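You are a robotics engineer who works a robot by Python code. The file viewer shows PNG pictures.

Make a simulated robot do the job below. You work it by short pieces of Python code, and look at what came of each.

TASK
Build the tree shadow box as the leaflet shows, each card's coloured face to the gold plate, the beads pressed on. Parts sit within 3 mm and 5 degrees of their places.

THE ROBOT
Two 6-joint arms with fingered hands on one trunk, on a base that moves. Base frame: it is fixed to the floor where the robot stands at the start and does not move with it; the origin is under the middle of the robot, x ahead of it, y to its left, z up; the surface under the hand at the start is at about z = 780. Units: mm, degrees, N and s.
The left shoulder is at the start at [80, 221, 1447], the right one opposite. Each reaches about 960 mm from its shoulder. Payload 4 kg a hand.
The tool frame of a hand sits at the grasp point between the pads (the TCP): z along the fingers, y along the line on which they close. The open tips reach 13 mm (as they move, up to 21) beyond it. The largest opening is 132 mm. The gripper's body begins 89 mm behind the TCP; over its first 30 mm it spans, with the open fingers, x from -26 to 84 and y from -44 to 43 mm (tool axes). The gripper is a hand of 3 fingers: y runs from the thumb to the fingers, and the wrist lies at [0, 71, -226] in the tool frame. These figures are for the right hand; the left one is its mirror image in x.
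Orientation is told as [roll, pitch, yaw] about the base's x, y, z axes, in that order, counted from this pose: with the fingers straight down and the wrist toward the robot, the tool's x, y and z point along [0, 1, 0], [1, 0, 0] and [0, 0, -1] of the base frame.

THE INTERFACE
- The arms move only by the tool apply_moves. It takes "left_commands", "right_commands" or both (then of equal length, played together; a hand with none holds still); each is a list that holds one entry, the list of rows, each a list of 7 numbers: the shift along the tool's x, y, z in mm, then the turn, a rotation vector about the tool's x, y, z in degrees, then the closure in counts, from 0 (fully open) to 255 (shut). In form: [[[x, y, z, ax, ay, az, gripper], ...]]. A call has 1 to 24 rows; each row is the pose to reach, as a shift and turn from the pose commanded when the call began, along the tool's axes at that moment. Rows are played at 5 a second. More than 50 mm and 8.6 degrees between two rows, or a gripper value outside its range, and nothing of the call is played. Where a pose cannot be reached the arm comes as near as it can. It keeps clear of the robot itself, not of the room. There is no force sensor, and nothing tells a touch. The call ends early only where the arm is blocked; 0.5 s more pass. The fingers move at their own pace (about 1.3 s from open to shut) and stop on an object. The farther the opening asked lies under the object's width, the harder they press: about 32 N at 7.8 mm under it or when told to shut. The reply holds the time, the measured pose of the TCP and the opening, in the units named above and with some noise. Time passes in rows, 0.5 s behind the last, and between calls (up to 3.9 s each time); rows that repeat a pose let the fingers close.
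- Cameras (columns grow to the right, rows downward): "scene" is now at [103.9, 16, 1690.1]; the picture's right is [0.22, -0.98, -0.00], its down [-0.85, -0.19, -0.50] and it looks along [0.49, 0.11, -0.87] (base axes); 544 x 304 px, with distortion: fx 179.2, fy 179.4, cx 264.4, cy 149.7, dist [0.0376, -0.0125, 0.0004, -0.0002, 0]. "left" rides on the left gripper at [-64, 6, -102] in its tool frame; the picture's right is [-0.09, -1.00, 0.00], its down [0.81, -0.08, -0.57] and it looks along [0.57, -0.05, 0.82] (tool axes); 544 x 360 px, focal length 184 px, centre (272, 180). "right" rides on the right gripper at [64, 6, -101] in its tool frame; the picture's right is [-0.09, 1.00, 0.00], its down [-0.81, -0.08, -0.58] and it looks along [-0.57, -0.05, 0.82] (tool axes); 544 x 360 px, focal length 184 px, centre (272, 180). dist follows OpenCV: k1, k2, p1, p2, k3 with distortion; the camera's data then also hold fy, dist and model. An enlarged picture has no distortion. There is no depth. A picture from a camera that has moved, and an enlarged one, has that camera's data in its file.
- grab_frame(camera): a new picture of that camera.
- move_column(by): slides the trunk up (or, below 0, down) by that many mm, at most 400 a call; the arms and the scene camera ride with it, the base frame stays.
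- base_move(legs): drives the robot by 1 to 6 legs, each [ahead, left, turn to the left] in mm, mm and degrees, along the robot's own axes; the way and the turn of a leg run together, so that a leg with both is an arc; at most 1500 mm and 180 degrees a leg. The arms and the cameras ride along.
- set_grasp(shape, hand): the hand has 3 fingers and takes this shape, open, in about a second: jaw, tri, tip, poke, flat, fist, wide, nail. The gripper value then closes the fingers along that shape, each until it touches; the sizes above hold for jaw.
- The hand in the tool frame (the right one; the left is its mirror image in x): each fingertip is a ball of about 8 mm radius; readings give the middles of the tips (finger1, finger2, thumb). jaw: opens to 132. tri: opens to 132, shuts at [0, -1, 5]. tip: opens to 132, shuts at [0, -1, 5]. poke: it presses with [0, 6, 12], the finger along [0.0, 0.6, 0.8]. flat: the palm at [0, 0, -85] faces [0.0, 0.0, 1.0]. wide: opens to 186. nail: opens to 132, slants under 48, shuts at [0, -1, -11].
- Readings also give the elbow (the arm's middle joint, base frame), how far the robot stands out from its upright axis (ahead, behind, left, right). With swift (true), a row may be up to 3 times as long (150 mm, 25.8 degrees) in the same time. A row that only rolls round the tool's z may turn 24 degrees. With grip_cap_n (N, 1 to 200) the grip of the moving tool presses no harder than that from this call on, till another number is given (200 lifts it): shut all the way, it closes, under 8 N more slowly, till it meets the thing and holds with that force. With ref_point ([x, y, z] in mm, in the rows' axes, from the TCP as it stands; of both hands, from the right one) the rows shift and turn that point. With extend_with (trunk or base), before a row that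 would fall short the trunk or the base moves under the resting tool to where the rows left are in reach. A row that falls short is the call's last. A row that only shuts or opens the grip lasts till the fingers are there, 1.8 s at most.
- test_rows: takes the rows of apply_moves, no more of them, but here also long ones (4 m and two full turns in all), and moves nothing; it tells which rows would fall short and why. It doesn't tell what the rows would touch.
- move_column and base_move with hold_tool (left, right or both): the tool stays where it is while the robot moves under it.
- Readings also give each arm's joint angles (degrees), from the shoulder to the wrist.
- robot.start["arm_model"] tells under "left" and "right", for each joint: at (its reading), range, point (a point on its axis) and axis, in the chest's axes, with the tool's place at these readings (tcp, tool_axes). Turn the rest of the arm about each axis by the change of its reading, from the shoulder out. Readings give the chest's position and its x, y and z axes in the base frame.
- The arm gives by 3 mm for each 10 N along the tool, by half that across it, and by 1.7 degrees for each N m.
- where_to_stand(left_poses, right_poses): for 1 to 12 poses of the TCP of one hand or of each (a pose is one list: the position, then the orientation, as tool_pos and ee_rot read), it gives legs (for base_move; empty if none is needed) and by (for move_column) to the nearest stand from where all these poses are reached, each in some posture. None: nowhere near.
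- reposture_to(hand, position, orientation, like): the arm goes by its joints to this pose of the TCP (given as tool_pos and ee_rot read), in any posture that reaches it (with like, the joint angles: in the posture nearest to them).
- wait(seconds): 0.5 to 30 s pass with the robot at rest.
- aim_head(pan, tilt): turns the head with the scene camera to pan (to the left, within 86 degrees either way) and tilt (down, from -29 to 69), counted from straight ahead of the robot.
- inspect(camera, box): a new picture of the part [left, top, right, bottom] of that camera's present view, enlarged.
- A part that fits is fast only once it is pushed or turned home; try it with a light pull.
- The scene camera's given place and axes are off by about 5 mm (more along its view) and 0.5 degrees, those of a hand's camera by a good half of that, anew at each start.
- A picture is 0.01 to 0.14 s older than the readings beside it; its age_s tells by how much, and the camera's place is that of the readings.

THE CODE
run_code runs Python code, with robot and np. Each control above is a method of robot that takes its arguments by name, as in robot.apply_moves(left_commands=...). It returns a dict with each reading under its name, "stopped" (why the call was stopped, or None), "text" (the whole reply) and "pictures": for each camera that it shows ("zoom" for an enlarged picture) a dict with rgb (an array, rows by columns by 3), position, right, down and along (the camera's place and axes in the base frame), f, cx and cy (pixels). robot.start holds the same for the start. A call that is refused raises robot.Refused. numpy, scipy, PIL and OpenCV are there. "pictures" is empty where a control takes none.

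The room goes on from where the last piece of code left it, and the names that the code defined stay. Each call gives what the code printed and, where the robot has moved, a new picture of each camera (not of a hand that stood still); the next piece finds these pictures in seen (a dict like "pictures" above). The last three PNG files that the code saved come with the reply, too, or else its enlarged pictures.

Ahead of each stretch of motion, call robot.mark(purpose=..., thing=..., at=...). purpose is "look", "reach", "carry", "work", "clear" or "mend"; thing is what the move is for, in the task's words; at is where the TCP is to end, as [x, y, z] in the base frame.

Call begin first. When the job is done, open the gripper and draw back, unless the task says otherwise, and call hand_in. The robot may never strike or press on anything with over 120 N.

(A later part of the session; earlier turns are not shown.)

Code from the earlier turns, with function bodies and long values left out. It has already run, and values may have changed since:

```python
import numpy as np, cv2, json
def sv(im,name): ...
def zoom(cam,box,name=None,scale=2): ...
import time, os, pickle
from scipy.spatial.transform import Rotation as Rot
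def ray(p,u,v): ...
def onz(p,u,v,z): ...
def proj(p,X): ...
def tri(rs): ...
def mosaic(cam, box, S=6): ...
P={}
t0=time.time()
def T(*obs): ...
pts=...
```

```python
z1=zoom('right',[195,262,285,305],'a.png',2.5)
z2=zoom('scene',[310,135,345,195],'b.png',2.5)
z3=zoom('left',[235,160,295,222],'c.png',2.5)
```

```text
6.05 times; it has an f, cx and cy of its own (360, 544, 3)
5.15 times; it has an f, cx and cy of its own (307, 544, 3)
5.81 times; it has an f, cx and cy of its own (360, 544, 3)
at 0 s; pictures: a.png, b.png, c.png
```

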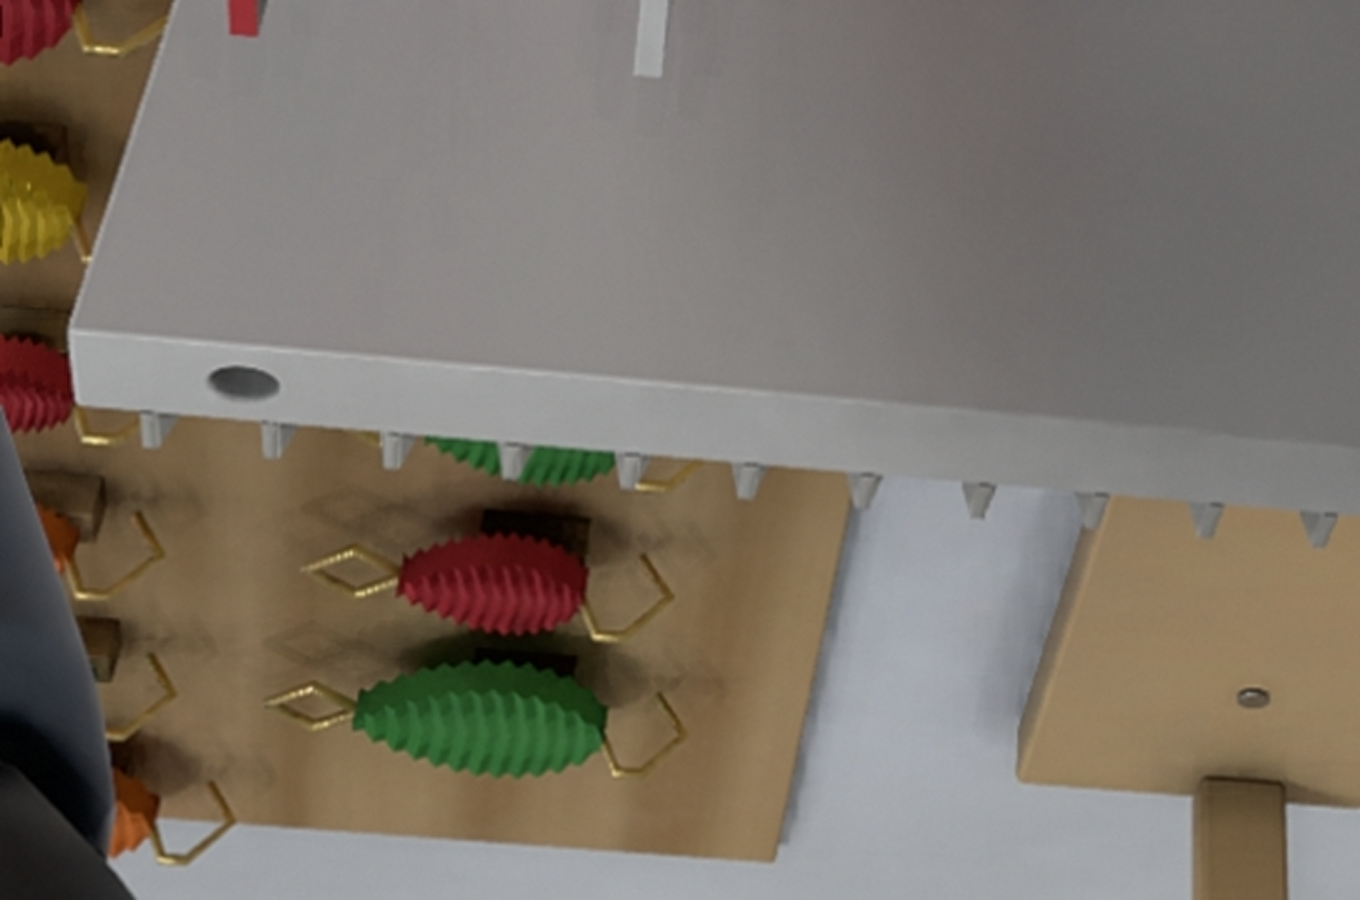

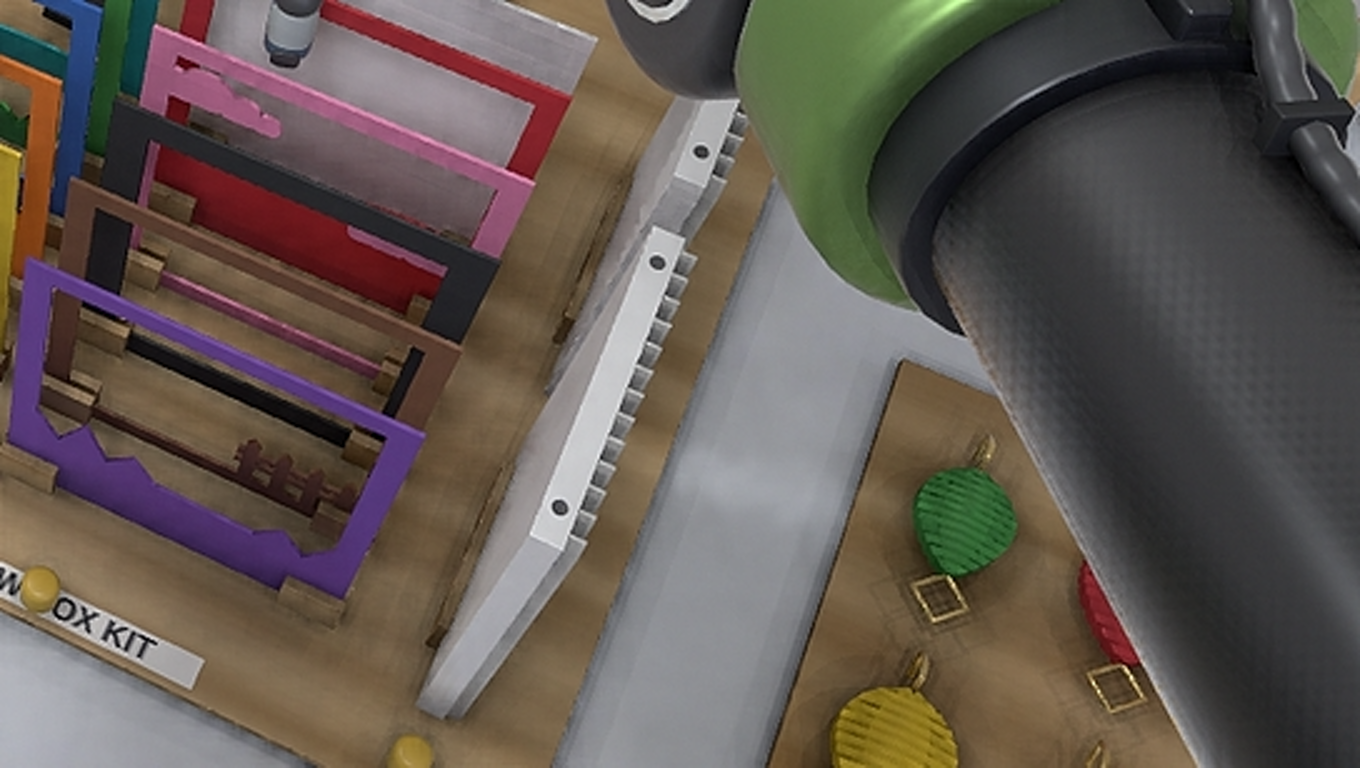

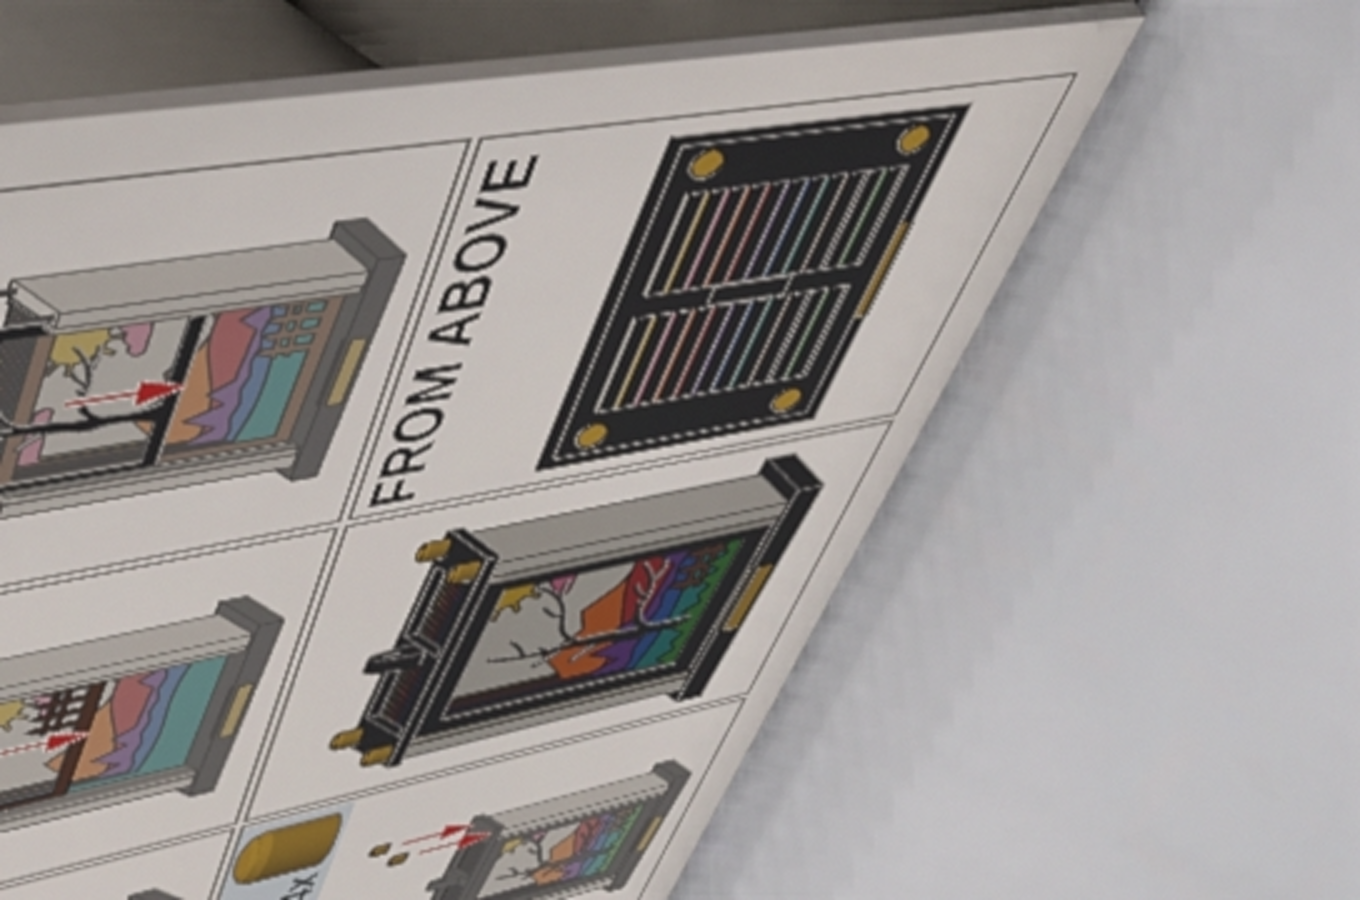

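```python
AM=robot.start['arm_model']
R0=np.array([[0,1,0],[1,0,0],[0,0,-1]],float).T   # columns: tool x,y,z in base
def rpy2R(rpy): return Rot.from_euler('xyz',rpy,degrees=True).as_matrix()@R0
def R2rpy(R): return Rot.from_matrix(R@R0.T).as_euler('xyz',degrees=True)
def rv(v): return Rot.from_rotvec(np.radians(v)).as_matrix()
def Rz(a): return rv([0,0,a])
for h in ['left','right']:
    R=rpy2R(robot.start[h+'_ee_rot']); p=np.array(robot.start[h+'_tool_pos']); c=robot.start['pictures'][h]
    print(h,R.T@(c['position']-p),np.round(R.T@c['right'],4).tolist(),np.round(R.T@c['down'],4).tolist(),np.round(R.T@c['along'],4).tolist())
JI=[0,1,3,4,5,6]
def rodr(a,t):
    K=np.array([[0,-a[2],a[1]],[a[2],0,-a[0]],[-a[1],a[0],0]]); return np.eye(3)+np.sin(t)*K+(1-np.cos(t))*K@K
class Arm:
    def __init__(s,h):
        m=AM[h]; s.q0=np.array(m['at'])[JI]; s.rng=np.array(m['range'])[JI]; s.pt=np.array(m['point'])[JI]
        s.ax=np.array(m['axis'])[JI]; s.ax/=np.linalg.norm(s.ax,axis=1)[:,None]; s.tcp=np.array(m['tcp']); s.R=np.array(m['tool_axes']).T
        u,_,vt=np.linalg.svd(s.R); s.R=u@vt
    def fk(s,q,full=False):
        R=np.eye(3);t=np.zeros(3);A=[];Pt=[]
        for i in range(6):
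            A.append(R@s.ax[i]);Pt.append(R@s.pt[i]+t)
            Ri=rodr(s.ax[i],np.radians(q[i]-s.q0[i])); ti=s.pt[i]-Ri@s.pt[i]
            t=R@ti+t;R=R@Ri
        p=R@s.tcp+t;Rt=R@s.R
        return (p,Rt,np.array(A),np.array(Pt)) if full else (p,Rt)
    def ik(s,p,R,q,it=40):
        q=np.array(q,float)
        for _ in range(it):
            p1,R1,A,Pt=s.fk(q,True)
            e=np.r_[p-p1,200*Rot.from_matrix(R@R1.T).as_rotvec()]
            if np.linalg.norm(e)<0.02: break
            J=np.vstack([np.cross(A,p1-Pt).T,200*A.T])
            dq=np.degrees(J.T@np.linalg.solve(J@J.T+25*np.eye(6),e)); m=np.abs(dq).max()
            q+=dq*min(1,20/m)
        return q,np.linalg.norm(e)
    def margin(s,q): return np.minimum(q-s.rng[:,0],s.rng[:,1]-q)
ARM={h:Arm(h) for h in ['left','right']}
CH=np.array(robot.start['chest axes']).T; CP=np.array(robot.start['chest position'])
for h in ARM:
    p,R=ARM[h].fk(ARM[h].q0); print(h,CP+CH@p,R2rpy(CH@R),robot.start[h+'_tool_pos'])
print('leaflet BR',onz(P['l0'],508,641,780), 'wall',onz(P['l0'],140,500,780),onz(P['l0'],178,20,780),onz(P['r0'],1700,450,780))
print('bead4',onz(P['r0'],1279,835,800))
sv(cv2.resize(robot.start['pictures']['scene']['rgb'],None,fx=3,fy=3,interpolation=cv2.INTER_CUBIC),'a.png')
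```

```text
left [ -64.7     6.19 -100.1 ] [-0.0933, -0.9956, -0.0009] [0.8147, -0.0758, -0.5749] [0.5724, -0.0544, 0.8182]
right [  63.59    4.54 -100.41] [-0.0961, 0.9954, -0.0001] [-0.8141, -0.0786, -0.5755] [-0.5729, -0.0551, 0.8178]
left [724.59 220.77 990.66] [  0.   -29.    -0.01] [727.8, 222.4, 986.9]
right [664.18 -28.73 988.74] [-0.01 -0.14 -0.01] [669.1, -27.8, 985.7]
leaflet BR [776.86 321.53 780.  ] wall [1006.83  310.25  780.  ] [956.03 108.37 780.  ] [911.14 -69.18 780.  ]
bead4 [ 748.54 -248.77  800.  ]
at 0 s; pictures: a.png
```

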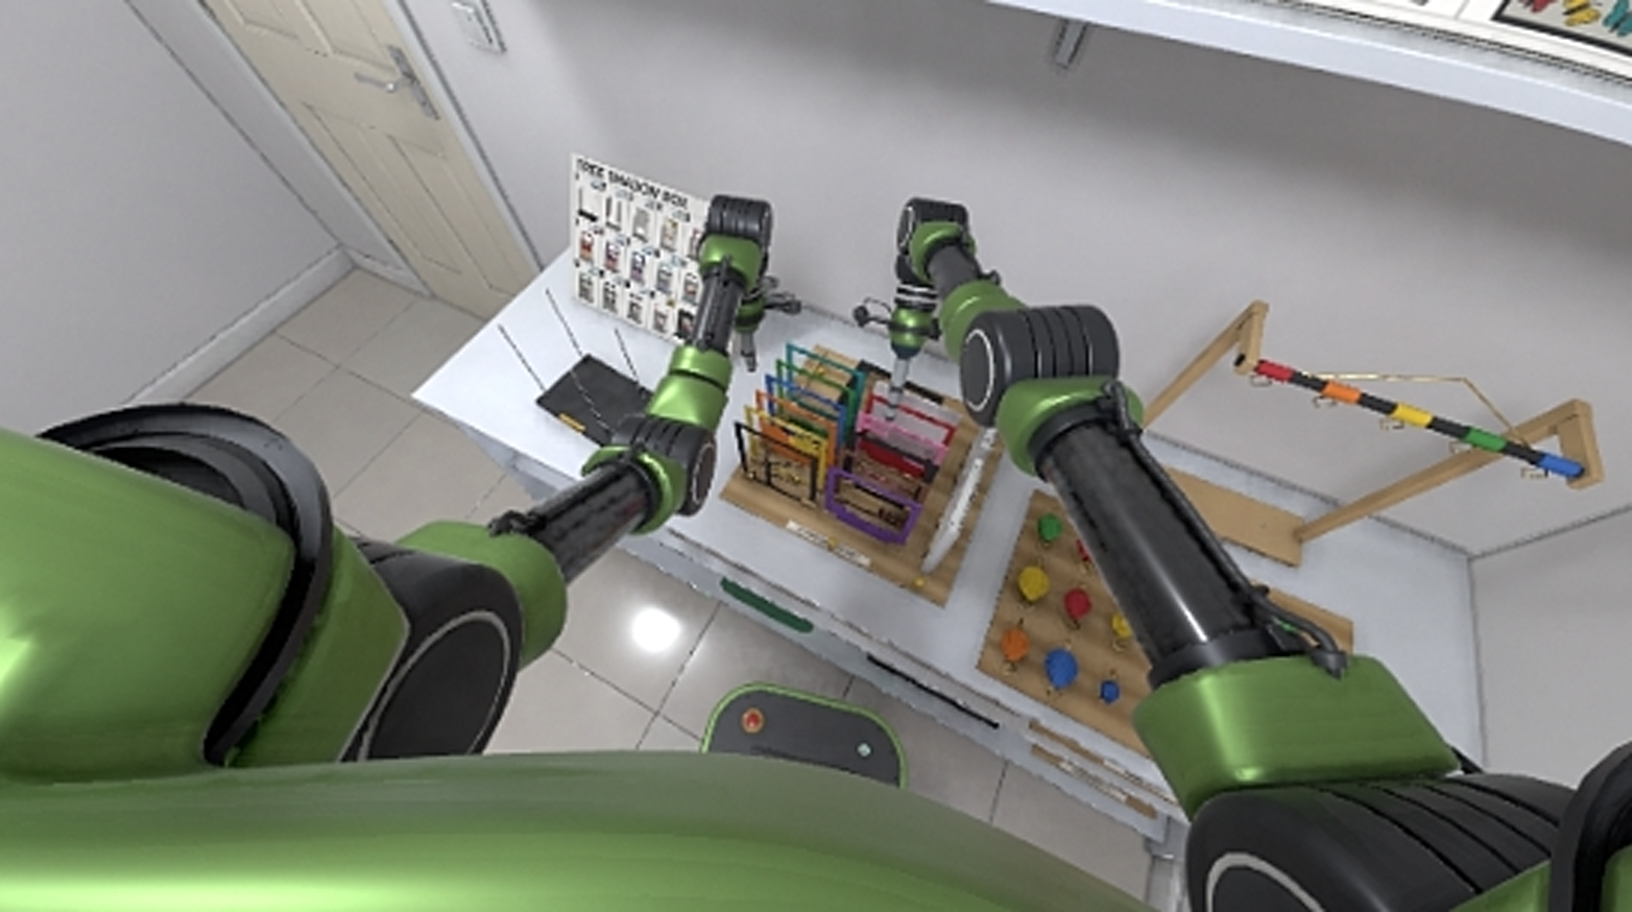

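```python
sp=robot.start['pictures']['scene']
def und(p,u,v):
    K=np.array([[p['f'],0,p['cx']],[0,p['fy'],p['cy']],[0,0,1]])
    x=cv2.undistortPoints(np.array([[[u,v]]],float),K,np.array(p['dist']))[0,0]
    d=p['along']+p['right']*x[0]+p['down']*x[1]; return np.array(p['position']),d/np.linalg.norm(d)
nw=np.array([0.974,-0.225,0]); dw=nw@np.array([956,108,0])
print('wall dist',dw)
def onwall(o,d,off=0): return o+d*((dw-off)-nw@o)/(nw@d)
print('bracket',onwall(*und(sp,1066/3,68/3)))
for off in (150,200,250,300):
    print(off,onwall(*und(sp,990/3,2/3),off),onwall(*und(sp,1630/3,145/3),off),onwall(*und(sp,1630/3,92/3),off))
print('leaflet TL',[onz(P['s0'],332,41,z) for z in (1050,1080,1100,1130)])
rng_=np.random.default_rng(0)
def sols(h,p,R,stand,n=12):
    bx,by,hd,dz=stand; C=Rz(hd); pc=C.T@(np.array(p,float)-np.array([bx,by,0]))-CP-np.array([0,0,dz]); Rc=C.T@R
    A=ARM[h]; out=[]
    w=pc+Rc@np.array([0,71,-226.]); az=np.degrees(np.arctan2(w[1]-A.pt[0][1],w[0]-A.pt[0][0]))*(1 if h=='left' else -1)
    for j5,j6 in [(0,-60),(90,-60),(-90,-60),(150,60)]:
        q,e=A.ik(pc,Rc,[az,50,50,j5,j6,0],60)
        if e<0.1:
            q=(q+180)%360-180
            for qq in (q,(np.r_[q[:3],q[3]+180,-q[4],q[5]+180]+180)%360-180):
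                qq,e2=A.ik(pc,Rc,qq,10)
                if e2<0.1 and not any(np.abs(qq-o).max()<2 for o in out): out.append(qq)
            if len(out)>=2: break
    return sorted(out,key=lambda q:-A.margin(q).min())
tests={'teal':([683,93],-14.4),'tree':([510,137],-14.4),'white':([640,-70],-14.4),'purple':([471,-24],-14.4),'boxB':([680,517],-22),'boxF':([578,558],-22)}
for h,stand in [('left',(0,0,0,130)),('right',(80,330,-13,130)),('right',(110,450,-13,130))]:
  for fam in (0,180):
    print(h,stand,fam)
    for k,(xy,yw) in tests.items():
        for z in (980,1200):
            s=sols(h,[*xy,z],rpy2R([0,0,yw+fam]),stand)
            print('  ',k,z,[(np.round(q).astype(int).tolist(),int(ARM[h].margin(q).min())) for q in s[:2]])
```

```text
wall dist 906.844
bracket [ 896.95 -147.6  1339.76]
150 [ 770.23  -29.53 1443.93] [ 654.51 -530.46 1440.24] [ 661.95 -498.26 1472.9 ]
200 [ 719.69  -26.08 1462.6 ] [ 612.75 -489.01 1459.19] [ 619.62 -459.25 1489.37]
250 [ 669.15  -22.63 1481.27] [ 570.99 -447.57 1478.14] [ 577.3  -420.25 1505.85]
300 [ 618.61  -19.17 1499.94] [ 529.23 -406.12 1497.09] [ 534.97 -381.25 1522.32]
leaflet TL [array([1018.26,  668.13, 1050.  ]), array([ 975.4 ,  637.57, 1080.  ]), array([ 946.83,  617.19, 1100.  ]), array([ 903.98,  586.63, 1130.  ])]
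left (0, 0, 0, 130) 0
   teal 980 []
   teal 1200 [([-12, 60, 37, -2, -137, -3], -21), ([-12, 60, 37, 178, 137, 177], -21)]
   tree 980 [([-12, 20, 70, -2, -131, -4], -15), ([-12, 20, 70, 178, 131, 176], -15)]
   tree 1200 [([-12, 27, 97, -7, -164, -9], -49), ([-12, 27, 97, 173, 164, 171], -49)]
   white 980 []
   white 1200 [([-26, 66, 25, 10, -130, 15], -14), ([-26, 66, 25, -170, 130, -165], -14)]
   purple 980 [([-30, 24, 64, 12, -127, 19], -11), ([-30, 24, 64, -168, 127, -161], -11)]
   purple 1200 [([-30, 30, 93, 29, -159, 39], -44), ([-30, 30, 93, -151, 159, -141], -44)]
   boxB 980 []
   boxB 1200 []
   boxF 980 []
   boxF 1200 [([29, 48, 59, -39, -128, -70], -13), ([29, 48, 59, 141, 128, 110], -13)]
left (0, 0, 0, 130) 180
   teal 980 [([-12, 27, 59, 2, -47, 176], -4), ([-12, 27, 59, -178, 47, -4], -13)]
   teal 1200 [([-12, 32, 89, 2, -81, 178], -5), ([-12, 32, 89, -178, 81, -2], -14)]
   tree 980 [([-10, -2, 99, 3, -57, 175], -3), ([-10, -2, 99, -177, 57, -5], -12)]
   tree 1200 [([-10, 9, 125, 3, -94, 177], -5), ([-10, 9, 125, -177, 94, -3], -13)]
   white 980 [([-29, 31, 53, -13, -46, -159], 12), ([-29, 31, 53, 167, 46, 21], -3)]
   white 1200 [([-29, 35, 84, -9, -80, -167], 5), ([-29, 35, 84, 171, 80, 13], -6)]
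   purple 980 [([-35, 2, 95, -15, -59, -156], 16), ([-35, 2, 95, 165, 59, 24], 0)]
   purple 1200 [([-35, 12, 120, -13, -95, -165], 7), ([-35, 12, 120, 167, 95, 15], -2)]
   boxB 980 []
   boxB 1200 [([31, 45, 66, 31, -85, 131], 29), ([31, 45, 66, -149, 85, -49], 14)]
   boxF 980 [([40, 31, 52, 38, -68, 108], 47), ([40, 31, 52, -142, 68, -72], 21)]
   boxF 1200 [([40, 35, 84, 35, -96, 129], 18), ([40, 35, 84, -145, 96, -51], 18)]
right (80, 330, -13, 130) 0
   teal 980 []
   teal 1200 [([-11, 48, 59, 14, -146, 22], -31), ([-11, 48, 59, -166, 146, -158], -31)]
   tree 980 [([-16, 14, 79, 15, -131, 23], -16), ([-16, 14, 79, -165, 131, -157], -16)]
   tree 1200 [([-16, 22, 106, -140, 163, -128], -47), ([-16, 22, 106, 40, -163, 52], -47)]
   white 980 []
   white 1200 [([4, 45, 65, -4, -150, -5], -35), ([4, 45, 65, 176, 150, 175], -35)]
   purple 980 [([5, 11, 83, -3, -134, -5], -19), ([5, 11, 83, 177, 134, 175], -19)]
   purple 1200 [([5, 20, 109, -12, -169, -14], -53), ([5, 20, 109, 168, 169, 166], -53)]
   boxB 980 []
   boxB 1200 []
   boxF 980 []
   boxF 1200 [([-52, 61, 35, 38, -113, 71], 2), ([-52, 61, 35, -142, 113, -109], 2)]
right (80, 330, -13, 130) 180
   teal 980 [([-15, 20, 71, -13, -53, -160], 12), ([-15, 20, 71, 167, 53, 20], -3)]
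   teal 1200 [([-15, 27, 98, -10, -86, -167], 5), ([-15, 27, 98, 170, 86, 13], -5)]
   tree 980 [([-23, -7, 104, -18, -61, -152], 19), ([-23, -7, 104, 162, 61, 28], 1)]
   tree 1200 [([-23, 5, 130, -15, -98, -163], 8), ([-23, 5, 130, 165, 98, 17], 0)]
   white 980 [([5, 16, 76, 3, -52, 176], -3), ([5, 16, 76, -177, 52, -4], -13)]
   white 1200 [([5, 24, 102, 2, -87, 177], -5), ([5, 24, 102, -178, 87, -3], -13)]
   purple 980 [([6, -11, 108, 4, -57, 174], -2), ([6, -11, 108, -176, 57, -6], -12)]
   purple 1200 [([6, 1, 135, 3, -97, 177], -4), ([6, 1, 135, -177, 96, -3], -12)]
   boxB 980 []
   boxB 1200 [([-54, 56, 45, -35, -82, -117], 33), ([-54, 56, 45, 145, 82, 63], 19)]
   boxF 980 []
   boxF 1200 [([-63, 46, 63, -38, -94, -116], 20), ([-63, 46, 63, 142, 94, 64], 20)]
right (110, 450, -13, 130) 0
   teal 980 []
   teal 1200 [([0, 46, 64, 2, -150, 3], -35), ([0, 46, 64, -178, 150, -177], -35)]
   tree 980 [([-1, 10, 84, 2, -134, 3], -19), ([0, 10, 84, -178, 134, -177], -19)]
   tree 1200 [([-1, 20, 110, 7, -169, 8], -54), ([-1, 20, 110, -173, 169, -172], -54)]
   white 980 []
   white 1200 [([15, 49, 58, -16, -145, -23], -30), ([15, 49, 58, 164, 145, 157], -30)]
   purple 980 [([20, 15, 78, -16, -130, -25], -15), ([20, 15, 78, 164, 130, 155], -15)]
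   purple 1200 [([20, 23, 104, -41, -162, -53], -46), ([20, 23, 104, 139, 162, 127], -46)]
   boxB 980 []
   boxB 1200 [([-37, 53, 49, 36, -127, 62], -12), ([-37, 53, 49, -144, 127, -118], -12)]
   boxF 980 [([-45, 40, 38, 32, -102, 54], 12), ([-45, 39, 38, -148, 102, -126], 12)]
   boxF 1200 [([-45, 40, 75, -136, 132, -100], -16), ([-45, 40, 75, 44, -132, 80], -16)]
right (110, 450, -13, 130) 180
   teal 980 [([0, 17, 75, -2, -52, -178], -5), ([0, 17, 75, 178, 52, 2], -14)]
   teal 1200 [([0, 24, 102, -1, -87, -179], -6), ([0, 24, 102, 179, 86, 1], -14)]
   tree 980 [([-1, -11, 108, -2, -57, -177], -4), ([-1, -11, 108, 178, 57, 3], -13)]
   tree 1200 [([-1, 1, 135, -2, -96, -178], -6), ([-1, 1, 135, 178, 96, 2], -14)]
   white 980 [([19, 20, 70, 14, -53, 158], 14), ([19, 20, 70, -166, 53, -22], -2)]
   white 1200 [([19, 27, 97, 11, -86, 166], 6), ([19, 27, 97, -169, 86, -14], -4)]
   purple 980 [([27, -6, 103, 19, -61, 150], 21), ([27, -6, 103, -161, 61, -30], 2)]
   purple 1200 [([27, 6, 129, 16, -98, 162], 10), ([27, 6, 129, -164, 98, -18], 0)]
   boxB 980 [([-48, 34, 47, -37, -63, -112], 45), ([-48, 34, 47, 143, 63, 68], 20)]
   boxB 1200 [([-47, 37, 80, -32, -92, -132], 22), ([-47, 37, 80, 148, 92, 48], 16)]
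   boxF 980 [([-58, 23, 66, -38, -75, -108], 40), ([-58, 23, 66, 142, 75, 72], 21)]
   boxF 1200 [([-58, 29, 94, 143, 102, 52], 13), ([-58, 29, 94, -37, -102, -128], 13)]
at 0 s; pictures: none, as the robot has not moved
```

```python
P['sb']=mosaic('scene',[190,170,400,275],4); sv(P['sb']['rgb'],'a.png')
P['sh']=mosaic('scene',[150,0,544,70],3); sv(P['sh']['rgb'],'b.png')
P['l0b']=mosaic('left',[0,0,200,360],3); sv(P['l0b']['rgb'],'c.png')
```

```text
at 0 s; pictures: a.png, b.png, c.png
```

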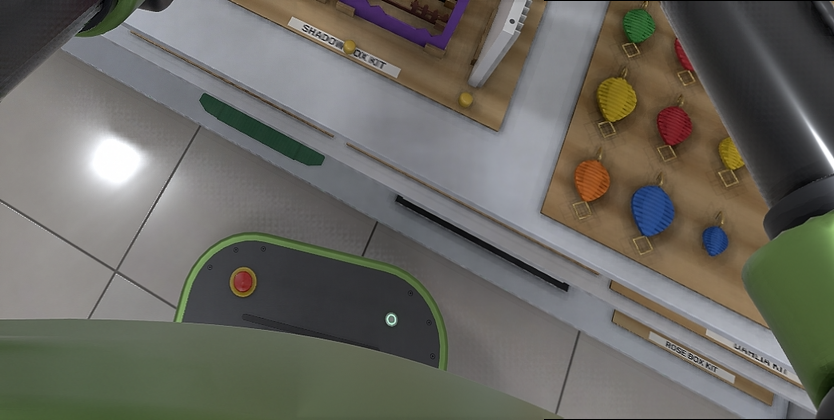

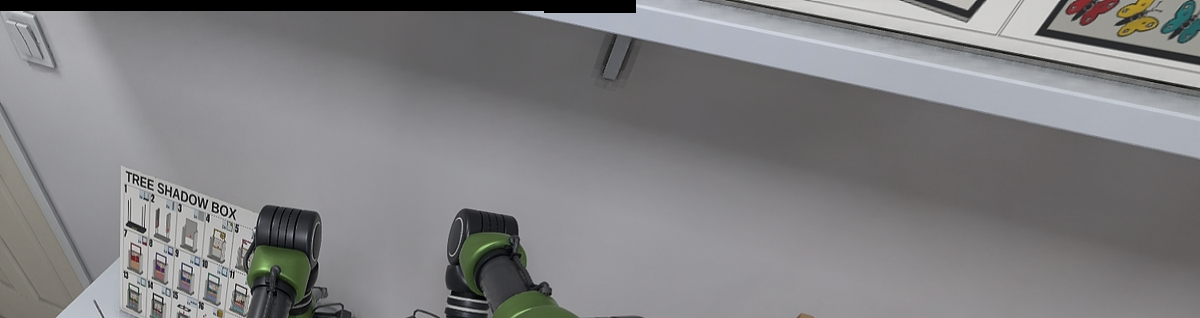

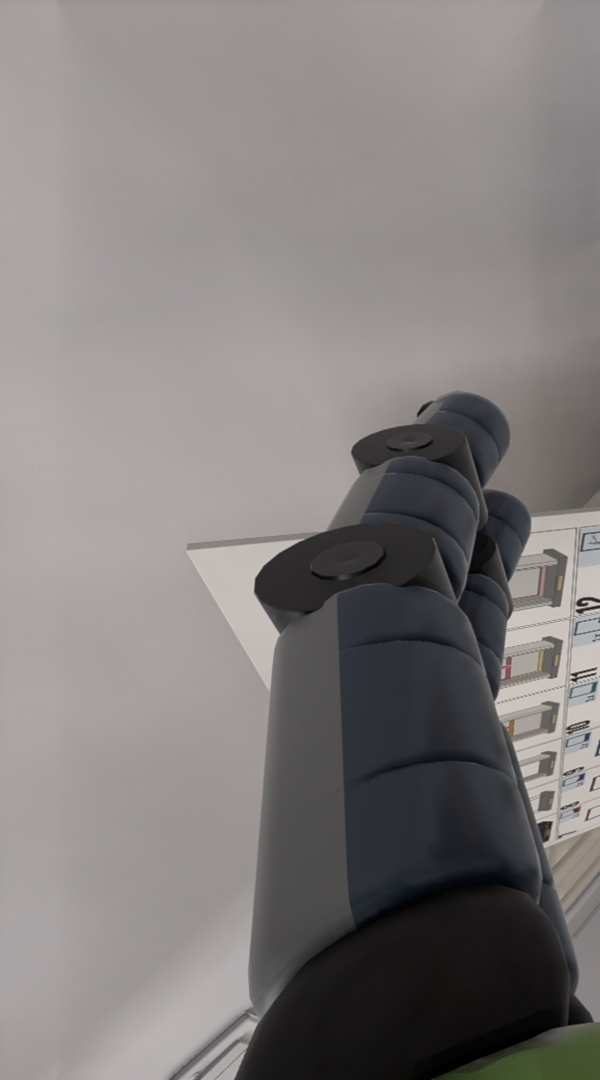

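```python
for z in (200,300,400):
    print(z,[onz(P['sb'],u,v,z)[:2] for u,v in [(175,320),(195,262),(255,233),(310,245),(380,262),(430,290),(447,360)]])
nt=np.array([0.974,-0.225,0])
for nm,(u,v) in dict(a=(200,122),b=(378,222),c=(580,331),d=(65,52)).items():
    X=onz(P['sb'],u,v,0); print('floor edge',X,nt@X)
for nm,(u,v) in dict(h1=(397,200),h2=(568,290),g1=(203,103),g2=(315,165),e=(130,28),e2=(600,272)).items():
    print(nm,[(z,round(nt@onz(P['sb'],u,v,z))) for z in (100,300,500,700,780)])
print('leaf TR',[onz(P['l0b'],187,546,z) for z in (1040,1060)], tri([ray(P['l0b'],187,546),(np.array([776.9,321.5,780]),np.array([0.25*0.966,-0.25*.259,1])/1.03)]))
print('leaf TL',tri([ray(P['s0'],332,41),(np.array([879,703,790]),np.array([0.25*0.966,-0.25*.259,1])/1.03)]))
robot.mark(purpose='look',thing='the shelf above the shadow box kit',at=[669,-28,986])
r=robot.aim_head(pan=20,tilt=42)
print(r['text'])
```

```text
200 [array([ 78.05, 237.52]), array([177.35, 229.66]), array([250.7 , 132.39]), array([253.21,  25.53]), array([ 253.45, -108.62]), array([ 227.43, -206.12]), array([ 124.3 , -249.75])]
300 [array([ 79.78, 222.65]), array([172.42, 215.32]), array([240.85, 124.58]), array([243.19,  24.89]), array([ 243.41, -100.25]), array([ 219.14, -191.21]), array([ 122.93, -231.92])]
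400 [array([ 81.52, 207.78]), array([167.49, 200.98]), array([231.  , 116.77]), array([233.17,  24.25]), array([233.37, -91.89]), array([ 210.85, -176.31]), array([ 121.56, -214.08])]
floor edge [473.85 332.27   0.  ] 386.7698747209836
floor edge [ 350.73 -108.13    0.  ] 365.93886490062357
floor edge [ 236.94 -543.78    0.  ] 353.12706892486057
floor edge [565.02 703.2    0.  ] 392.1117888537307
h1 [(100, 407), (300, 368), (500, 329), (700, 290), (780, 274)]
h2 [(100, 397), (300, 359), (500, 322), (700, 284), (780, 269)]
g1 [(100, 409), (300, 370), (500, 331), (700, 292), (780, 276)]
g2 [(100, 396), (300, 359), (500, 321), (700, 284), (780, 269)]
e [(100, 490), (300, 440), (500, 391), (700, 342), (780, 322)]
e2 [(100, 456), (300, 411), (500, 366), (700, 321), (780, 303)]
leaf TR [array([ 944.65,  291.32, 1040.  ]), array([ 806.54,  220.25, 1060.  ])] (array([ 857.08,  277.95, 1055.97]), [28.637419858104902, 28.65581923085674])
leaf TL (array([ 963.9 ,  661.  , 1084.21]), [26.392699418923623, 26.408612263276467])
time: 1.2
left_tool_pos: [727.9, 221.6, 986.3]
left_ee_rot: [-0.1, -28.7, -0.1]
left_opening: 131.9
left_shape: jaw
left_fingertips: [[-12.1, 73.5, 5.3], [12.2, 74.6, 4.3], [-0.4, -75.0, 3.9]]
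left_joint angles: [0.0, 37.2, 0.0, 67.5, 0.0, -115.8, 0.0]
left_elbow: [338.5, 221.5, 1169.3]
right_tool_pos: [668.8, -28.0, 985.7]
right_ee_rot: [-0.1, 0.1, 0.1]
right_opening: 131.9
right_shape: jaw
right_fingertips: [[11.8, 73.4, 5.1], [-12.2, 73.2, 4.5], [0.3, -74.4, 4.0]]
right_joint angles: [-16.4, 65.6, 0.0, 11.6, 11.5, -115.4, 17.7]
right_elbow: [423.9, -120.9, 1328.8]
trunk travel left (down, up): [-699.0, 141.0]
robot x, y, heading: [-1.1, -0.0, -0.0]
stands out: [807.0, 290.0, 293.0, 309.0]
chest position: [5.4, 0.7, 1447.6]
chest axes: [[1.0, 0.0, -0.004], [0.0, 1.0, -0.0006], [0.004, 0.0006, 1.0]]
head pan, tilt: [20.0, 42.0]
at 1 s; pictures: scene
```

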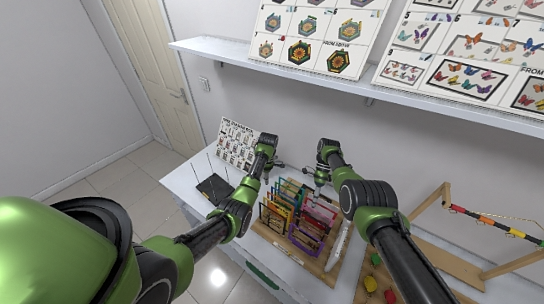

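```python
P['sh2']=mosaic('scene',[155,15,260,100],6); sv(P['sh2']['rgb'],'a.png')
P['s1']=mosaic('scene',[150,105,365,290],6); sv(P['s1']['rgb'],'b.png')
```

```text
at 1 s; pictures: a.png, b.png
```

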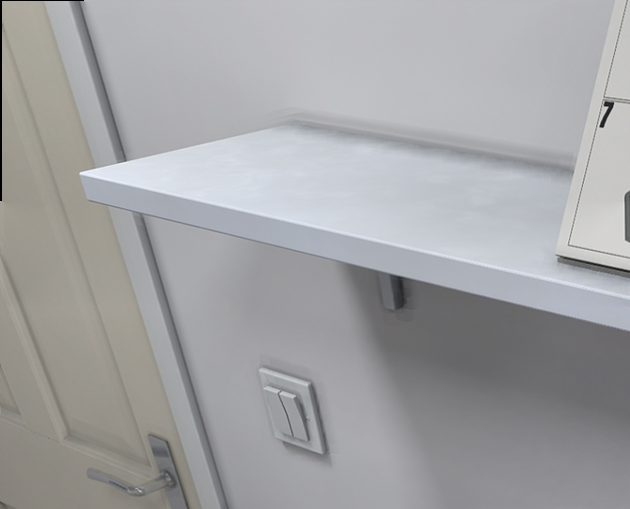

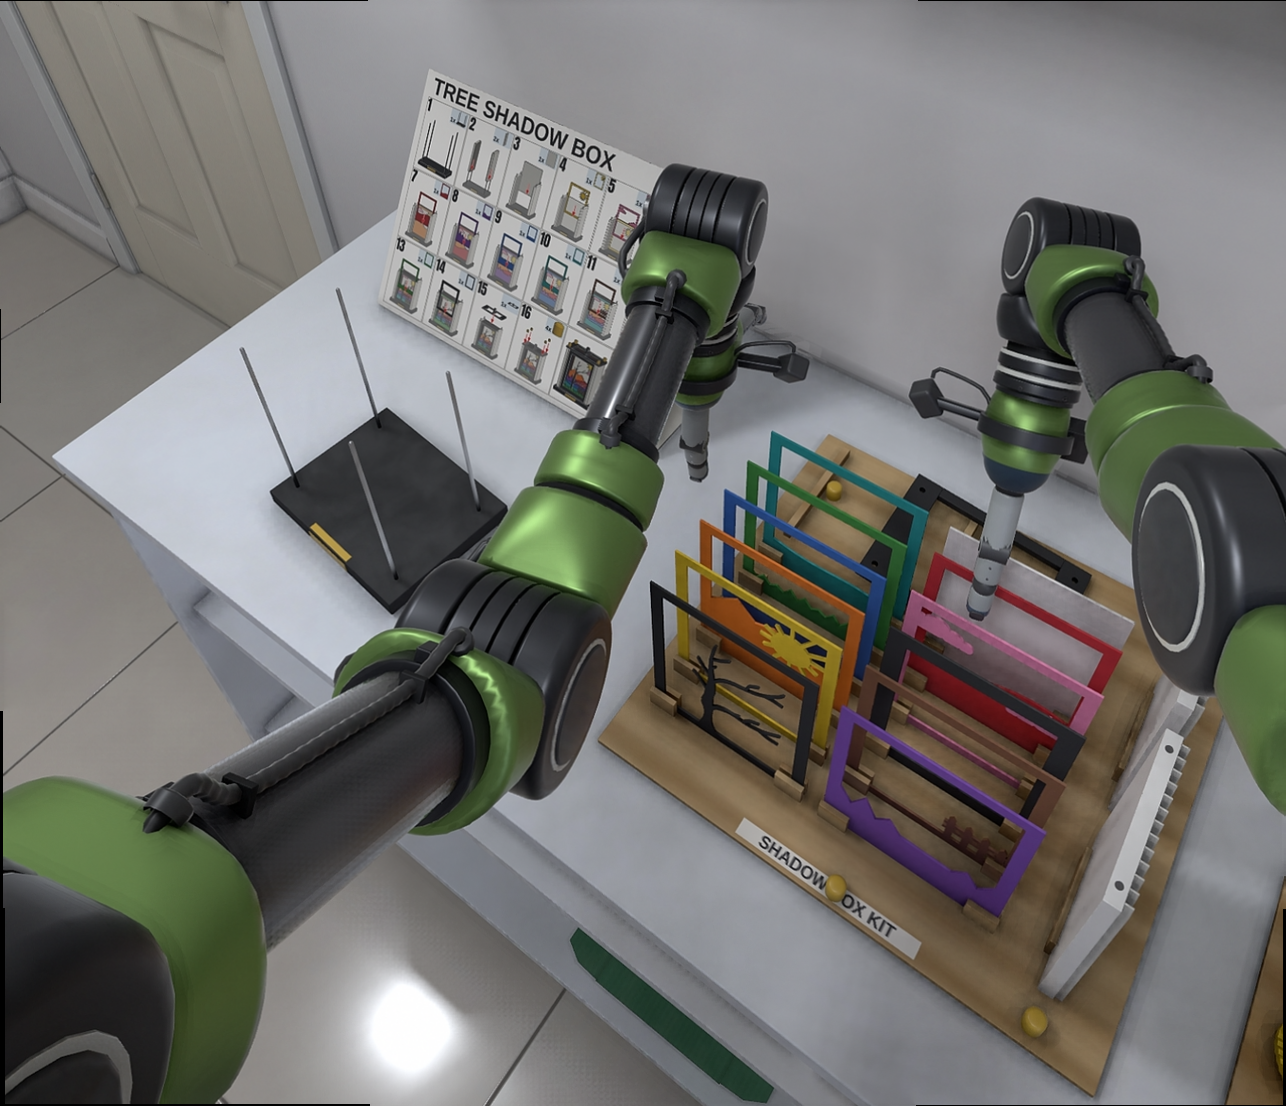

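```python
# table direction: rack is at -14.4
ang=-14.4; U=np.array([np.cos(np.radians(ang)),np.sin(np.radians(ang)),0]); V=np.array([-U[1],U[0],0]); Z=np.array([0,0,1.])
def uv(X): X=np.array(X,float); return np.array([U@X,V@X,X[2]])
for X in ([1006.8,310.25,780],[956,108.4,780],[911,-69,780]): print('wall',uv(X))
for (u,v) in [(53,457),(330,672),(790,1025)]: print('edge',uv(onz(P['s1'],u,v,780)))
o,d=ray(P['sh2'],287,124); X=o+d*(900-U@o)/(U@d); print('shelf back',uv(X))
zt=X[2]
print('front',uv(onz(P['sh2'],80,173,zt)),uv(onz(P['sh2'],629,298,zt)))
F=onz(P['sh2'],80,173,zt); o,d=ray(P['sh2'],87,200); print(uv(o+d*(U@F-U@o)/(U@d)))
o,d=ray(P['sh2'],393,310); print('bracket',uv(o+d*(890-U@o)/(U@d)))
print('bracket2',uv([897,-147.6,1340]))
print(P['s1']['position'])
# lid by its four holes
from scipy.optimize import least_squares
def fitpose(obj,obs,x0):
    # obs: list of (pic,index,u,v)
    def res(x):
        W=obj@rv(x[3:]).T+x[:3]
        return np.concatenate([(proj(P[k],W[i])[0]-[u,v]) for k,i,u,v in obs])
    s=least_squares(res,x0); return s.x,s.fun
lidh=np.array([[-51.5,80,0],[51.5,80,0],[51.5,-80,0],[-51.5,-80,0]])
x,e=fitpose(lidh,[('r0',0,1213,115),('r0',1,1543,188),('r0',2,1337,628),('r0',3,1111,593)],[740,-30,810,0,0,-14])
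print(x,e,Rot.from_rotvec(np.radians(x[3:])).as_euler('xyz',degrees=True)); print(lidh@rv(x[3:]).T+x[:3])
for nm,X in dict(teal=[683,93,980],white=[640,-70,980],purple=[471,-24,975],tree=[510,137,975],wf=[632,-194,975],wn=[486,-155,975],BL=[706,592,800],BR=[647,443,800],FL=[611,633,800],b1=[794,118,800],b2=[435,21,800],b3=[399,-133,800],b4=[748,-249,800]).items(): print(nm,uv(X))
```

```text
wall [898.01 550.88 780.  ]
wall [899.01 342.74 780.  ]
wall [899.54 159.72 780.  ]
edge [ 324.07 1033.29  780.  ]
edge [324.01 599.4  780.  ]
edge [326.07 116.84 780.  ]
shelf back [ 900.   1026.64 1498.99]
front [ 673.24 1018.51 1498.99] [ 670.88  465.38 1498.99]
[ 673.24 1020.74 1478.87]
bracket [ 890.    910.68 1354.  ]
bracket2 [ 905.53   80.11 1340.  ]
[ 117.8   30.5 1714.4]
[739.93 -37.63 804.43   5.54   0.19 -15.04] [ 0.06 -0.13 -0.15  0.63  1.68 -0.76 -1.5   0.05] [  5.45   0.9  -15.  ]
[[ 710.93   52.59  812.84]
 [ 810.41   25.93  811.21]
 [ 768.94 -127.86  796.02]
 [ 669.46 -101.19  797.65]]
teal [638.41 259.93 980.  ]
white [637.3   91.36 980.  ]
purple [462.17  93.89 975.  ]
tree [459.91 259.53 975.  ]
wf [660.39 -30.73 975.  ]
wn [509.28 -29.27 975.  ]
BL [536.6  748.98 800.  ]
BR [516.5  589.98 800.  ]
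FL [434.38 765.06 800.  ]
b1 [739.71 311.75 800.  ]
b2 [416.11 128.52 800.  ]
b3 [419.54 -29.59 800.  ]
b4 [786.42 -55.16 800.  ]
at 1 s; pictures: none, as the robot has not moved
```

```python
UV=np.stack([U,V,Z],1)   # table frame -> base
def B(X): return UV@np.array(X,float)
def Rt(yaw,tilt=0,pitch=0):
    # tool orientation in table frame: yaw about z, tilt about tool y, pitch about tool x
    return UV@Rz(yaw)@R0@rv([0,tilt,0])@rv([pitch,0,0])
A_=ARM['right']
def wristc(A):
    M=np.zeros((3,3));b=np.zeros(3)
    for i in (3,4,5):
        m=np.eye(3)-np.outer(A.ax[i],A.ax[i]);M+=m;b+=m@A.pt[i]
    return np.linalg.solve(M,b)
for h,A in ARM.items():
    A.w=wristc(A); A.wt=A.R.T@(A.w-A.tcp); A.sh=A.pt[1].copy()
    e=A.pt[2]-A.sh; n=A.ax[1]; e-=n*(n@e); f=A.w-A.sh; f-=n*(n@f); f-=e
    A.L1=np.linalg.norm(e);A.L2=np.linalg.norm(f)
    A.p1=np.degrees(np.arctan2(e[2],np.hypot(*e[:2])));A.p2=np.degrees(np.arctan2(f[2],np.hypot(*f[:2])))
    A.az0=np.degrees(np.arctan2(*(A.w-A.sh)[[1,0]])); A.sg=np.sign(A.ax[0][2])
    print(h,A.wt,A.L1,A.L2,A.p1,A.p2,A.az0)
def aik(h,pc,Rc):
    A=ARM[h]; w=pc+Rc@A.wt-A.sh; d=np.linalg.norm(w)
    if d>A.L1+A.L2-1: return None,d
    az=np.degrees(np.arctan2(w[1],w[0])); el=np.degrees(np.arctan2(w[2],np.hypot(*w[:2])))
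    a1=np.degrees(np.arccos(np.clip((A.L1**2+d*d-A.L2**2)/(2*A.L1*d),-1,1))); a2=np.degrees(np.arccos(np.clip((A.L2**2+d*d-A.L1**2)/(2*A.L2*d),-1,1)))
    p1=el-a1;p2=el+a2
    q=A.q0.copy(); q[0]+=A.sg*(az-A.az0); q[1]+=p1-A.p1; q[2]+=(p2-p1)-(A.p2-A.p1)
    R=np.eye(3)
    for i in range(3): R=R@rodr(A.ax[i],np.radians(q[i]-A.q0[i]))
    Rw=R.T@Rc@A.R.T
    a4,a5,a6=A.ax[3],A.ax[4],A.ax[5]
    # to zero pose of j6
    R5=rodr(a5,np.radians(-A.q0[4])); s=np.sign(a4@(R5@a6))
    M=Rw@R5.T; Bm=np.stack([a4,a5-a4*(a4@a5),np.cross(a4,a5)],1); Bm/=np.linalg.norm(Bm,axis=0)
    e=Rot.from_matrix(Bm.T@M@Bm).as_euler('XYX',degrees=True)
    out=[]
    for ee in ([e[0]+180,-e[1],e[2]+180],e):
        qq=q.copy(); qq[3]=A.q0[3]+ee[0]; qq[4]=ee[1]; qq[5]=A.q0[5]+s*ee[2]; out.append((qq+180)%360-180)
    return out,d   # [standard (j6<0), flipped]
def S2(h,p,R,stand):
    cu,cv,hd,dz=stand; C=UV@Rz(hd); pc=C.T@(p-B([cu,cv,0]))-CP-np.array([0,0,dz]); return aik(h,pc,C.T@R)
print(S2('left',np.array([578,558,1200.]),rpy2R([0,0,158]),(0,0,14.4,130)))
print(S2('right',np.array([578,558,1200.]),rpy2R([0,0,158]),(*uv([80,330,0])[:2],1.4,130)))
def show(h,name,X,R,stand):
    s,d=S2(h,B(X),R,stand)
    print('%-9s'%name,np.round(X).astype(int),'d=%d'%d, '' if s is None else [(np.round(q).astype(int).tolist(),int(np.floor(ARM[h].margin(q).min()))) for q in s])
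def stand_for(us,vs,hd,dz):
    s=Rz(hd)@np.array([80,-221,0]); return (us-s[0],vs-s[1],hd,dz)
cards=dict(white=([637,91],180),pink=([569,92],180),purple=([462,94],180),teal=([638,260],180),tree=([460,260],180),boxB=([530,669],172.4),boxF=([420,684],172.4))
for st,tl in [(stand_for(200,30,30,-80),0),(stand_for(150,90,15,-80),-16)]:
    print(st,tl)
    for k,(xy,yw) in cards.items():
        for z in ((975,1190) if k[:3]!='box' else (1005,1210)): show('right',k,[*xy,z],Rt(yw,tl),st)
```

```text
left [  -0.02   70.71 -225.62] 376.92931680466097 344.0955918132248 -46.78453558367825 8.643624326204762 0.0053370900549818715
right [  -0.02   70.67 -225.67] 376.885260925887 344.12757668464127 -17.97379588193624 -19.3410113412911 16.348763844307886
([array([ 40.04,  35.  ,  83.61,  34.7 , -96.07, 128.85]), array([  40.04,   35.  ,   83.61, -145.3 ,   96.07,  -51.15])], np.float64(585.518357374931))
([array([ -63.33,   46.33,   62.87,  -37.69,  -94.02, -115.6 ]), array([-63.33,  46.33,  62.87, 142.31,  94.02,  64.4 ])], np.float64(651.6270422971214))
(np.float64(20.217967697244916), np.float64(181.39161423636097), 30, -80) 0
white     [637  91 975] d=407 [([21, 8, 123, -6, -92, -173], -1), ([21, 8, 123, 174, 92, 7], -10)]
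white     [ 637   91 1190] d=374 [([21, 37, 130, -8, -127, -177], -12), ([21, 37, 130, 172, 127, 3], -12)]
pink      [569  92 975] d=347 [([18, -1, 135, -8, -94, -172], 0), ([18, -1, 135, 172, 94, 8], -9)]
pink      [ 569   92 1190] d=308 [([18, 34, 142, -11, -136, -179], -21), ([18, 34, 142, 169, 136, 1], -21)]
purple    [462  94 975] d=262 [([12, -18, 150, -12, -94, -166], -3), ([12, -18, 150, 168, 94, 14], -5)]
purple    [ 462   94 1190] d=207 [([12, 33, 159, -25, -151, 172], -36), ([12, 33, 159, 155, 151, -8], -36)]
teal      [638 260 975] d=464 [([-2, 16, 112, -20, -93, -155], 16), ([-2, 16, 112, 160, 93, 25], 3)]
teal      [ 638  260 1190] d=436 [([-2, 41, 118, -24, -121, -167], -7), ([-2, 41, 118, 156, 121, 13], -7)]
tree      [460 260 975] d=341 [([-21, -2, 136, -31, -104, -145], 11), ([-21, -2, 136, 149, 104, 35], 11)]
tree      [ 460  260 1190] d=301 [([-21, 33, 143, -47, -138, -176], -23), ([-21, 33, 143, 133, 138, 4], -23)]
boxB      [ 530  669 1005] d=712 [([-38, 64, 30, -39, -85, -104], 28), ([-38, 64, 30, 141, 85, 76], 22)]
boxB      [ 530  669 1210] d=701 [([-38, 77, 39, -39, -101, -117], 14), ([-38, 77, 39, 141, 101, 63], 14)]
boxF      [ 420  684 1005] d=693 [([-47, 58, 44, -40, -95, -101], 19), ([-47, 58, 44, 140, 95, 79], 19)]
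boxF      [ 420  684 1210] d=683 [([-47, 72, 49, -43, -111, -115], 4), ([-47, 72, 49, 137, 111, 65], 4)]
(np.float64(15.526924929217444), np.float64(282.7640840016824), 15, -80) -16
white     [637  91 975] d=456 [([23, 14, 114, 17, -88, -177], -5), ([23, 14, 114, -163, 88, 3], 1)]
white     [ 637   91 1190] d=422 [([23, 39, 120, 20, -118, -166], -4), ([23, 39, 120, -160, 118, 14], -4)]
pink      [569  92 975] d=395 [([25, 5, 126, 18, -92, -177], -5), ([25, 5, 126, -162, 92, 3], 2)]
pink      [ 569   92 1190] d=355 [([25, 34, 133, 23, -126, -163], -12), ([25, 34, 133, -157, 126, 17], -12)]
purple    [462  94 975] d=304 [([29, -11, 142, 21, -94, -179], -8), ([29, -11, 142, -159, 94, 1], 4)]
purple    [ 462   94 1190] d=251 [([29, 30, 152, 33, -139, -155], -25), ([29, 30, 152, -147, 139, 25], -25)]
teal      [638 260 975] d=465 [([1, 15, 112, 2, -85, -159], 13), ([1, 15, 112, -178, 85, 21], -14)]
teal      [ 638  260 1190] d=433 [([1, 39, 118, 3, -116, -158], -1), ([1, 39, 118, -177, 116, 22], -14)]
tree      [460 260 975] d=316 [([-9, -9, 140, -4, -90, -151], 6), ([-9, -9, 140, 176, 90, 29], -12)]
tree      [ 460  260 1190] d=265 [([-9, 30, 149, -6, -137, -156], -23), ([-9, 30, 149, 174, 137, 24], -23)]
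boxB      [ 530  669 1005] d=624 [([-45, 42, 72, -31, -84, -112], 30), ([-45, 42, 72, 149, 84, 68], 15)]
boxB      [ 530  669 1210] d=610 [([-45, 59, 77, -32, -103, -123], 12), ([-45, 59, 77, 148, 103, 57], 12)]
boxF      [ 420  684 1005] d=592 [([-55, 37, 82, -36, -93, -106], 21), ([-55, 37, 82, 144, 93, 74], 19)]
boxF      [ 420  684 1210] d=577 [([-55, 55, 86, -39, -111, -120], 3), ([-55, 55, 86, 141, 111, 60], 3)]
at 1 s; pictures: none, as the robot has not moved
```

```python
def wr(h,X,R,S):
    # joints for shoulder at S=(u,v,z), robot heading along u
    A=ARM[h]; pc=np.array(X,float)-np.array(S)+A.sh; return aik(h,pc,UV.T@R)
def marg(s,d,post,side):
    if s is None: return -(d-700)/2
    q=s[post]; m=min(115-abs(q[4]),147-q[2],(712-d)/2)
    if post==0: m=min(m,172-((side*q[5])%360))
    else: m=min(m,164-((-side*q[3])%360))
    return m
import itertools
res=[]
t0=time.time()
for post,tl in [(0,0),(0,-10),(0,10),(1,10),(1,15),(1,20),(1,25),(1,30)]:
    K=[([637,91,975],Rt(178,tl)),([462,94,975],Rt(178,tl)),([637,260,975],Rt(180,tl)),([620,91,1170],Rt(174,tl,-8)),([550,92,1170],Rt(174,tl,-8)),([530,669,1005],Rt(172.4,tl)),([420,684,1195],Rt(172.4,tl))]
    best=[]
    for us in range(20,201,30):
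        for vs in range(0,301,20):
            for zs in range(1380,1590,40):
                m=1e9
                for X,R in K:
                    m=min(m,marg(*wr('right',X,R,(us,vs,zs)),post,-1))
                    if m<-12: break
                best.append((round(m,1),us,vs,zs))
    best.sort(reverse=True); print(post,tl,best[:4])
print(time.time()-t0, Rt(180,10)[:,2]@V, Rt(180,0,-8)[:,2]@U)
```

```text
0 0 [(np.float64(-3.8), 200, 80, 1500), (np.float64(-4.0), 170, 80, 1500), (np.float64(-4.4), 140, 80, 1460), (np.float64(-6.2), 170, 80, 1460)]
0 -10 [(np.float64(-0.3), 200, 40, 1500), (np.float64(-2.1), 140, 40, 1460), (np.float64(-2.7), 140, 60, 1460), (np.float64(-2.7), 80, 60, 1420)]
0 10 [(np.float64(-11.5), 170, 120, 1500), (np.float64(-11.8), 200, 120, 1500), (np.float64(-11.8), 170, 100, 1460), (np.float64(-11.9), 170, 140, 1540)]
1 10 [(np.float64(-5.0), 200, 120, 1500), (np.float64(-5.1), 170, 120, 1500), (np.float64(-5.5), 170, 120, 1460), (np.float64(-5.5), 140, 120, 1460)]
1 15 [(np.float64(-1.8), 200, 140, 1500), (np.float64(-2.3), 200, 160, 1540), (np.float64(-2.9), 170, 160, 1500), (np.float64(-3.2), 140, 160, 1500)]
1 20 [(np.float64(-1.6), 170, 200, 1540), (np.float64(-2.0), 200, 200, 1580), (np.float64(-2.0), 140, 200, 1500), (np.float64(-2.3), 110, 200, 1460)]
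1 25 [(np.float64(-1.4), 50, 240, 1420), (np.float64(-1.9), 140, 240, 1540), (np.float64(-2.0), 170, 240, 1580), (np.float64(-2.0), 80, 240, 1460)]
1 30 [(np.float64(-1.2), 50, 280, 1460), (np.float64(-1.3), 50, 300, 1500), (np.float64(-1.3), 20, 300, 1420), (np.float64(-1.5), 110, 280, 1540)]
12.401098251342773 -0.17364817766693033 -0.1391731009600654
at 1 s; pictures: none, as the robot has not moved
```

```python
for post,tl in [(0,0),(0,-6),(0,-10),(1,10),(1,15),(1,20)]:
    K=[([637,91,1000],Rt(179,tl)),([462,94,1000],Rt(179,tl)),([530,669,1000],Rt(172.4,tl)),([420,684,1190],Rt(172.4,tl))]
    best=[]
    for us in range(80,261,20):
        for vs in range(0,241,15):
            for zs in range(1340,1590,30):
                ms=[]
                for X,R in K:
                    ms.append(round(float(marg(*wr('right',X,R,(us,vs,zs)),post,-1)),1))
                    if ms[-1]<-5: break
                best.append((min(ms),us,vs,zs,ms))
    best.sort(reverse=True); print(post,tl); [print('   ',b) for b in best[:4]]
```

```text
0 0
    (0.1, 240, 45, 1460, [0.1, 0.9, 0.9, 5.5])
    (-0.9, 260, 45, 1460, [0.5, -0.9, 3.8, 4.0])
    (-1.0, 260, 60, 1520, [-1.0, 8.1, -0.7, 6.9])
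    (-1.2, 220, 45, 1430, [-0.9, -1.2, 2.3, 5.0])
0 -6
    (2.3, 260, 30, 1490, [2.3, 3.6, 2.5, 9.5])
    (1.6, 220, 30, 1460, [1.6, 2.7, 1.7, 10.1])
    (0.9, 200, 30, 1430, [1.2, 0.9, 2.9, 9.5])
    (0.8, 240, 30, 1460, [1.9, 0.8, 4.9, 8.6])
0 -10
    (2.6, 260, 15, 1490, [4.0, 3.9, 2.6, 12.5])
    (1.9, 220, 15, 1460, [3.5, 3.0, 1.9, 13.0])
    (1.9, 120, 30, 1340, [1.9, 3.1, 3.3, 12.0])
    (1.7, 140, 30, 1370, [1.7, 2.4, 5.1, 11.6])
1 10
    (-1.4, 260, 75, 1460, [-0.9, 0.0, -1.4, -1.2])
    (-2.4, 260, 90, 1490, [-2.4, 4.1, -0.1, -1.0])
    (-2.4, 240, 75, 1430, [-1.4, -2.4, 0.2, -1.7])
    (-2.6, 200, 75, 1400, [-2.1, -1.7, -2.6, -0.1])
1 15
    (-1.7, 200, 135, 1490, [-1.7, 0.7, -0.1, -1.7])
    (-2.1, 180, 135, 1460, [-2.1, -0.2, 1.4, -2.1])
    (-2.1, 140, 120, 1370, [-1.2, 1.1, -1.2, -2.1])
    (-2.3, 200, 120, 1460, [-0.5, 2.9, -1.1, -2.3])
1 20
    (-1.7, 220, 195, 1580, [-0.2, -1.5, -1.6, -1.7])
    (-1.9, 180, 195, 1550, [-0.7, -1.9, -1.7, -0.9])
    (-2.3, 180, 180, 1520, [0.3, 0.3, -0.9, -2.3])
    (-2.3, 160, 195, 1520, [-1.1, -2.3, 0.9, -1.5])
at 1 s; pictures: none, as the robot has not moved
```

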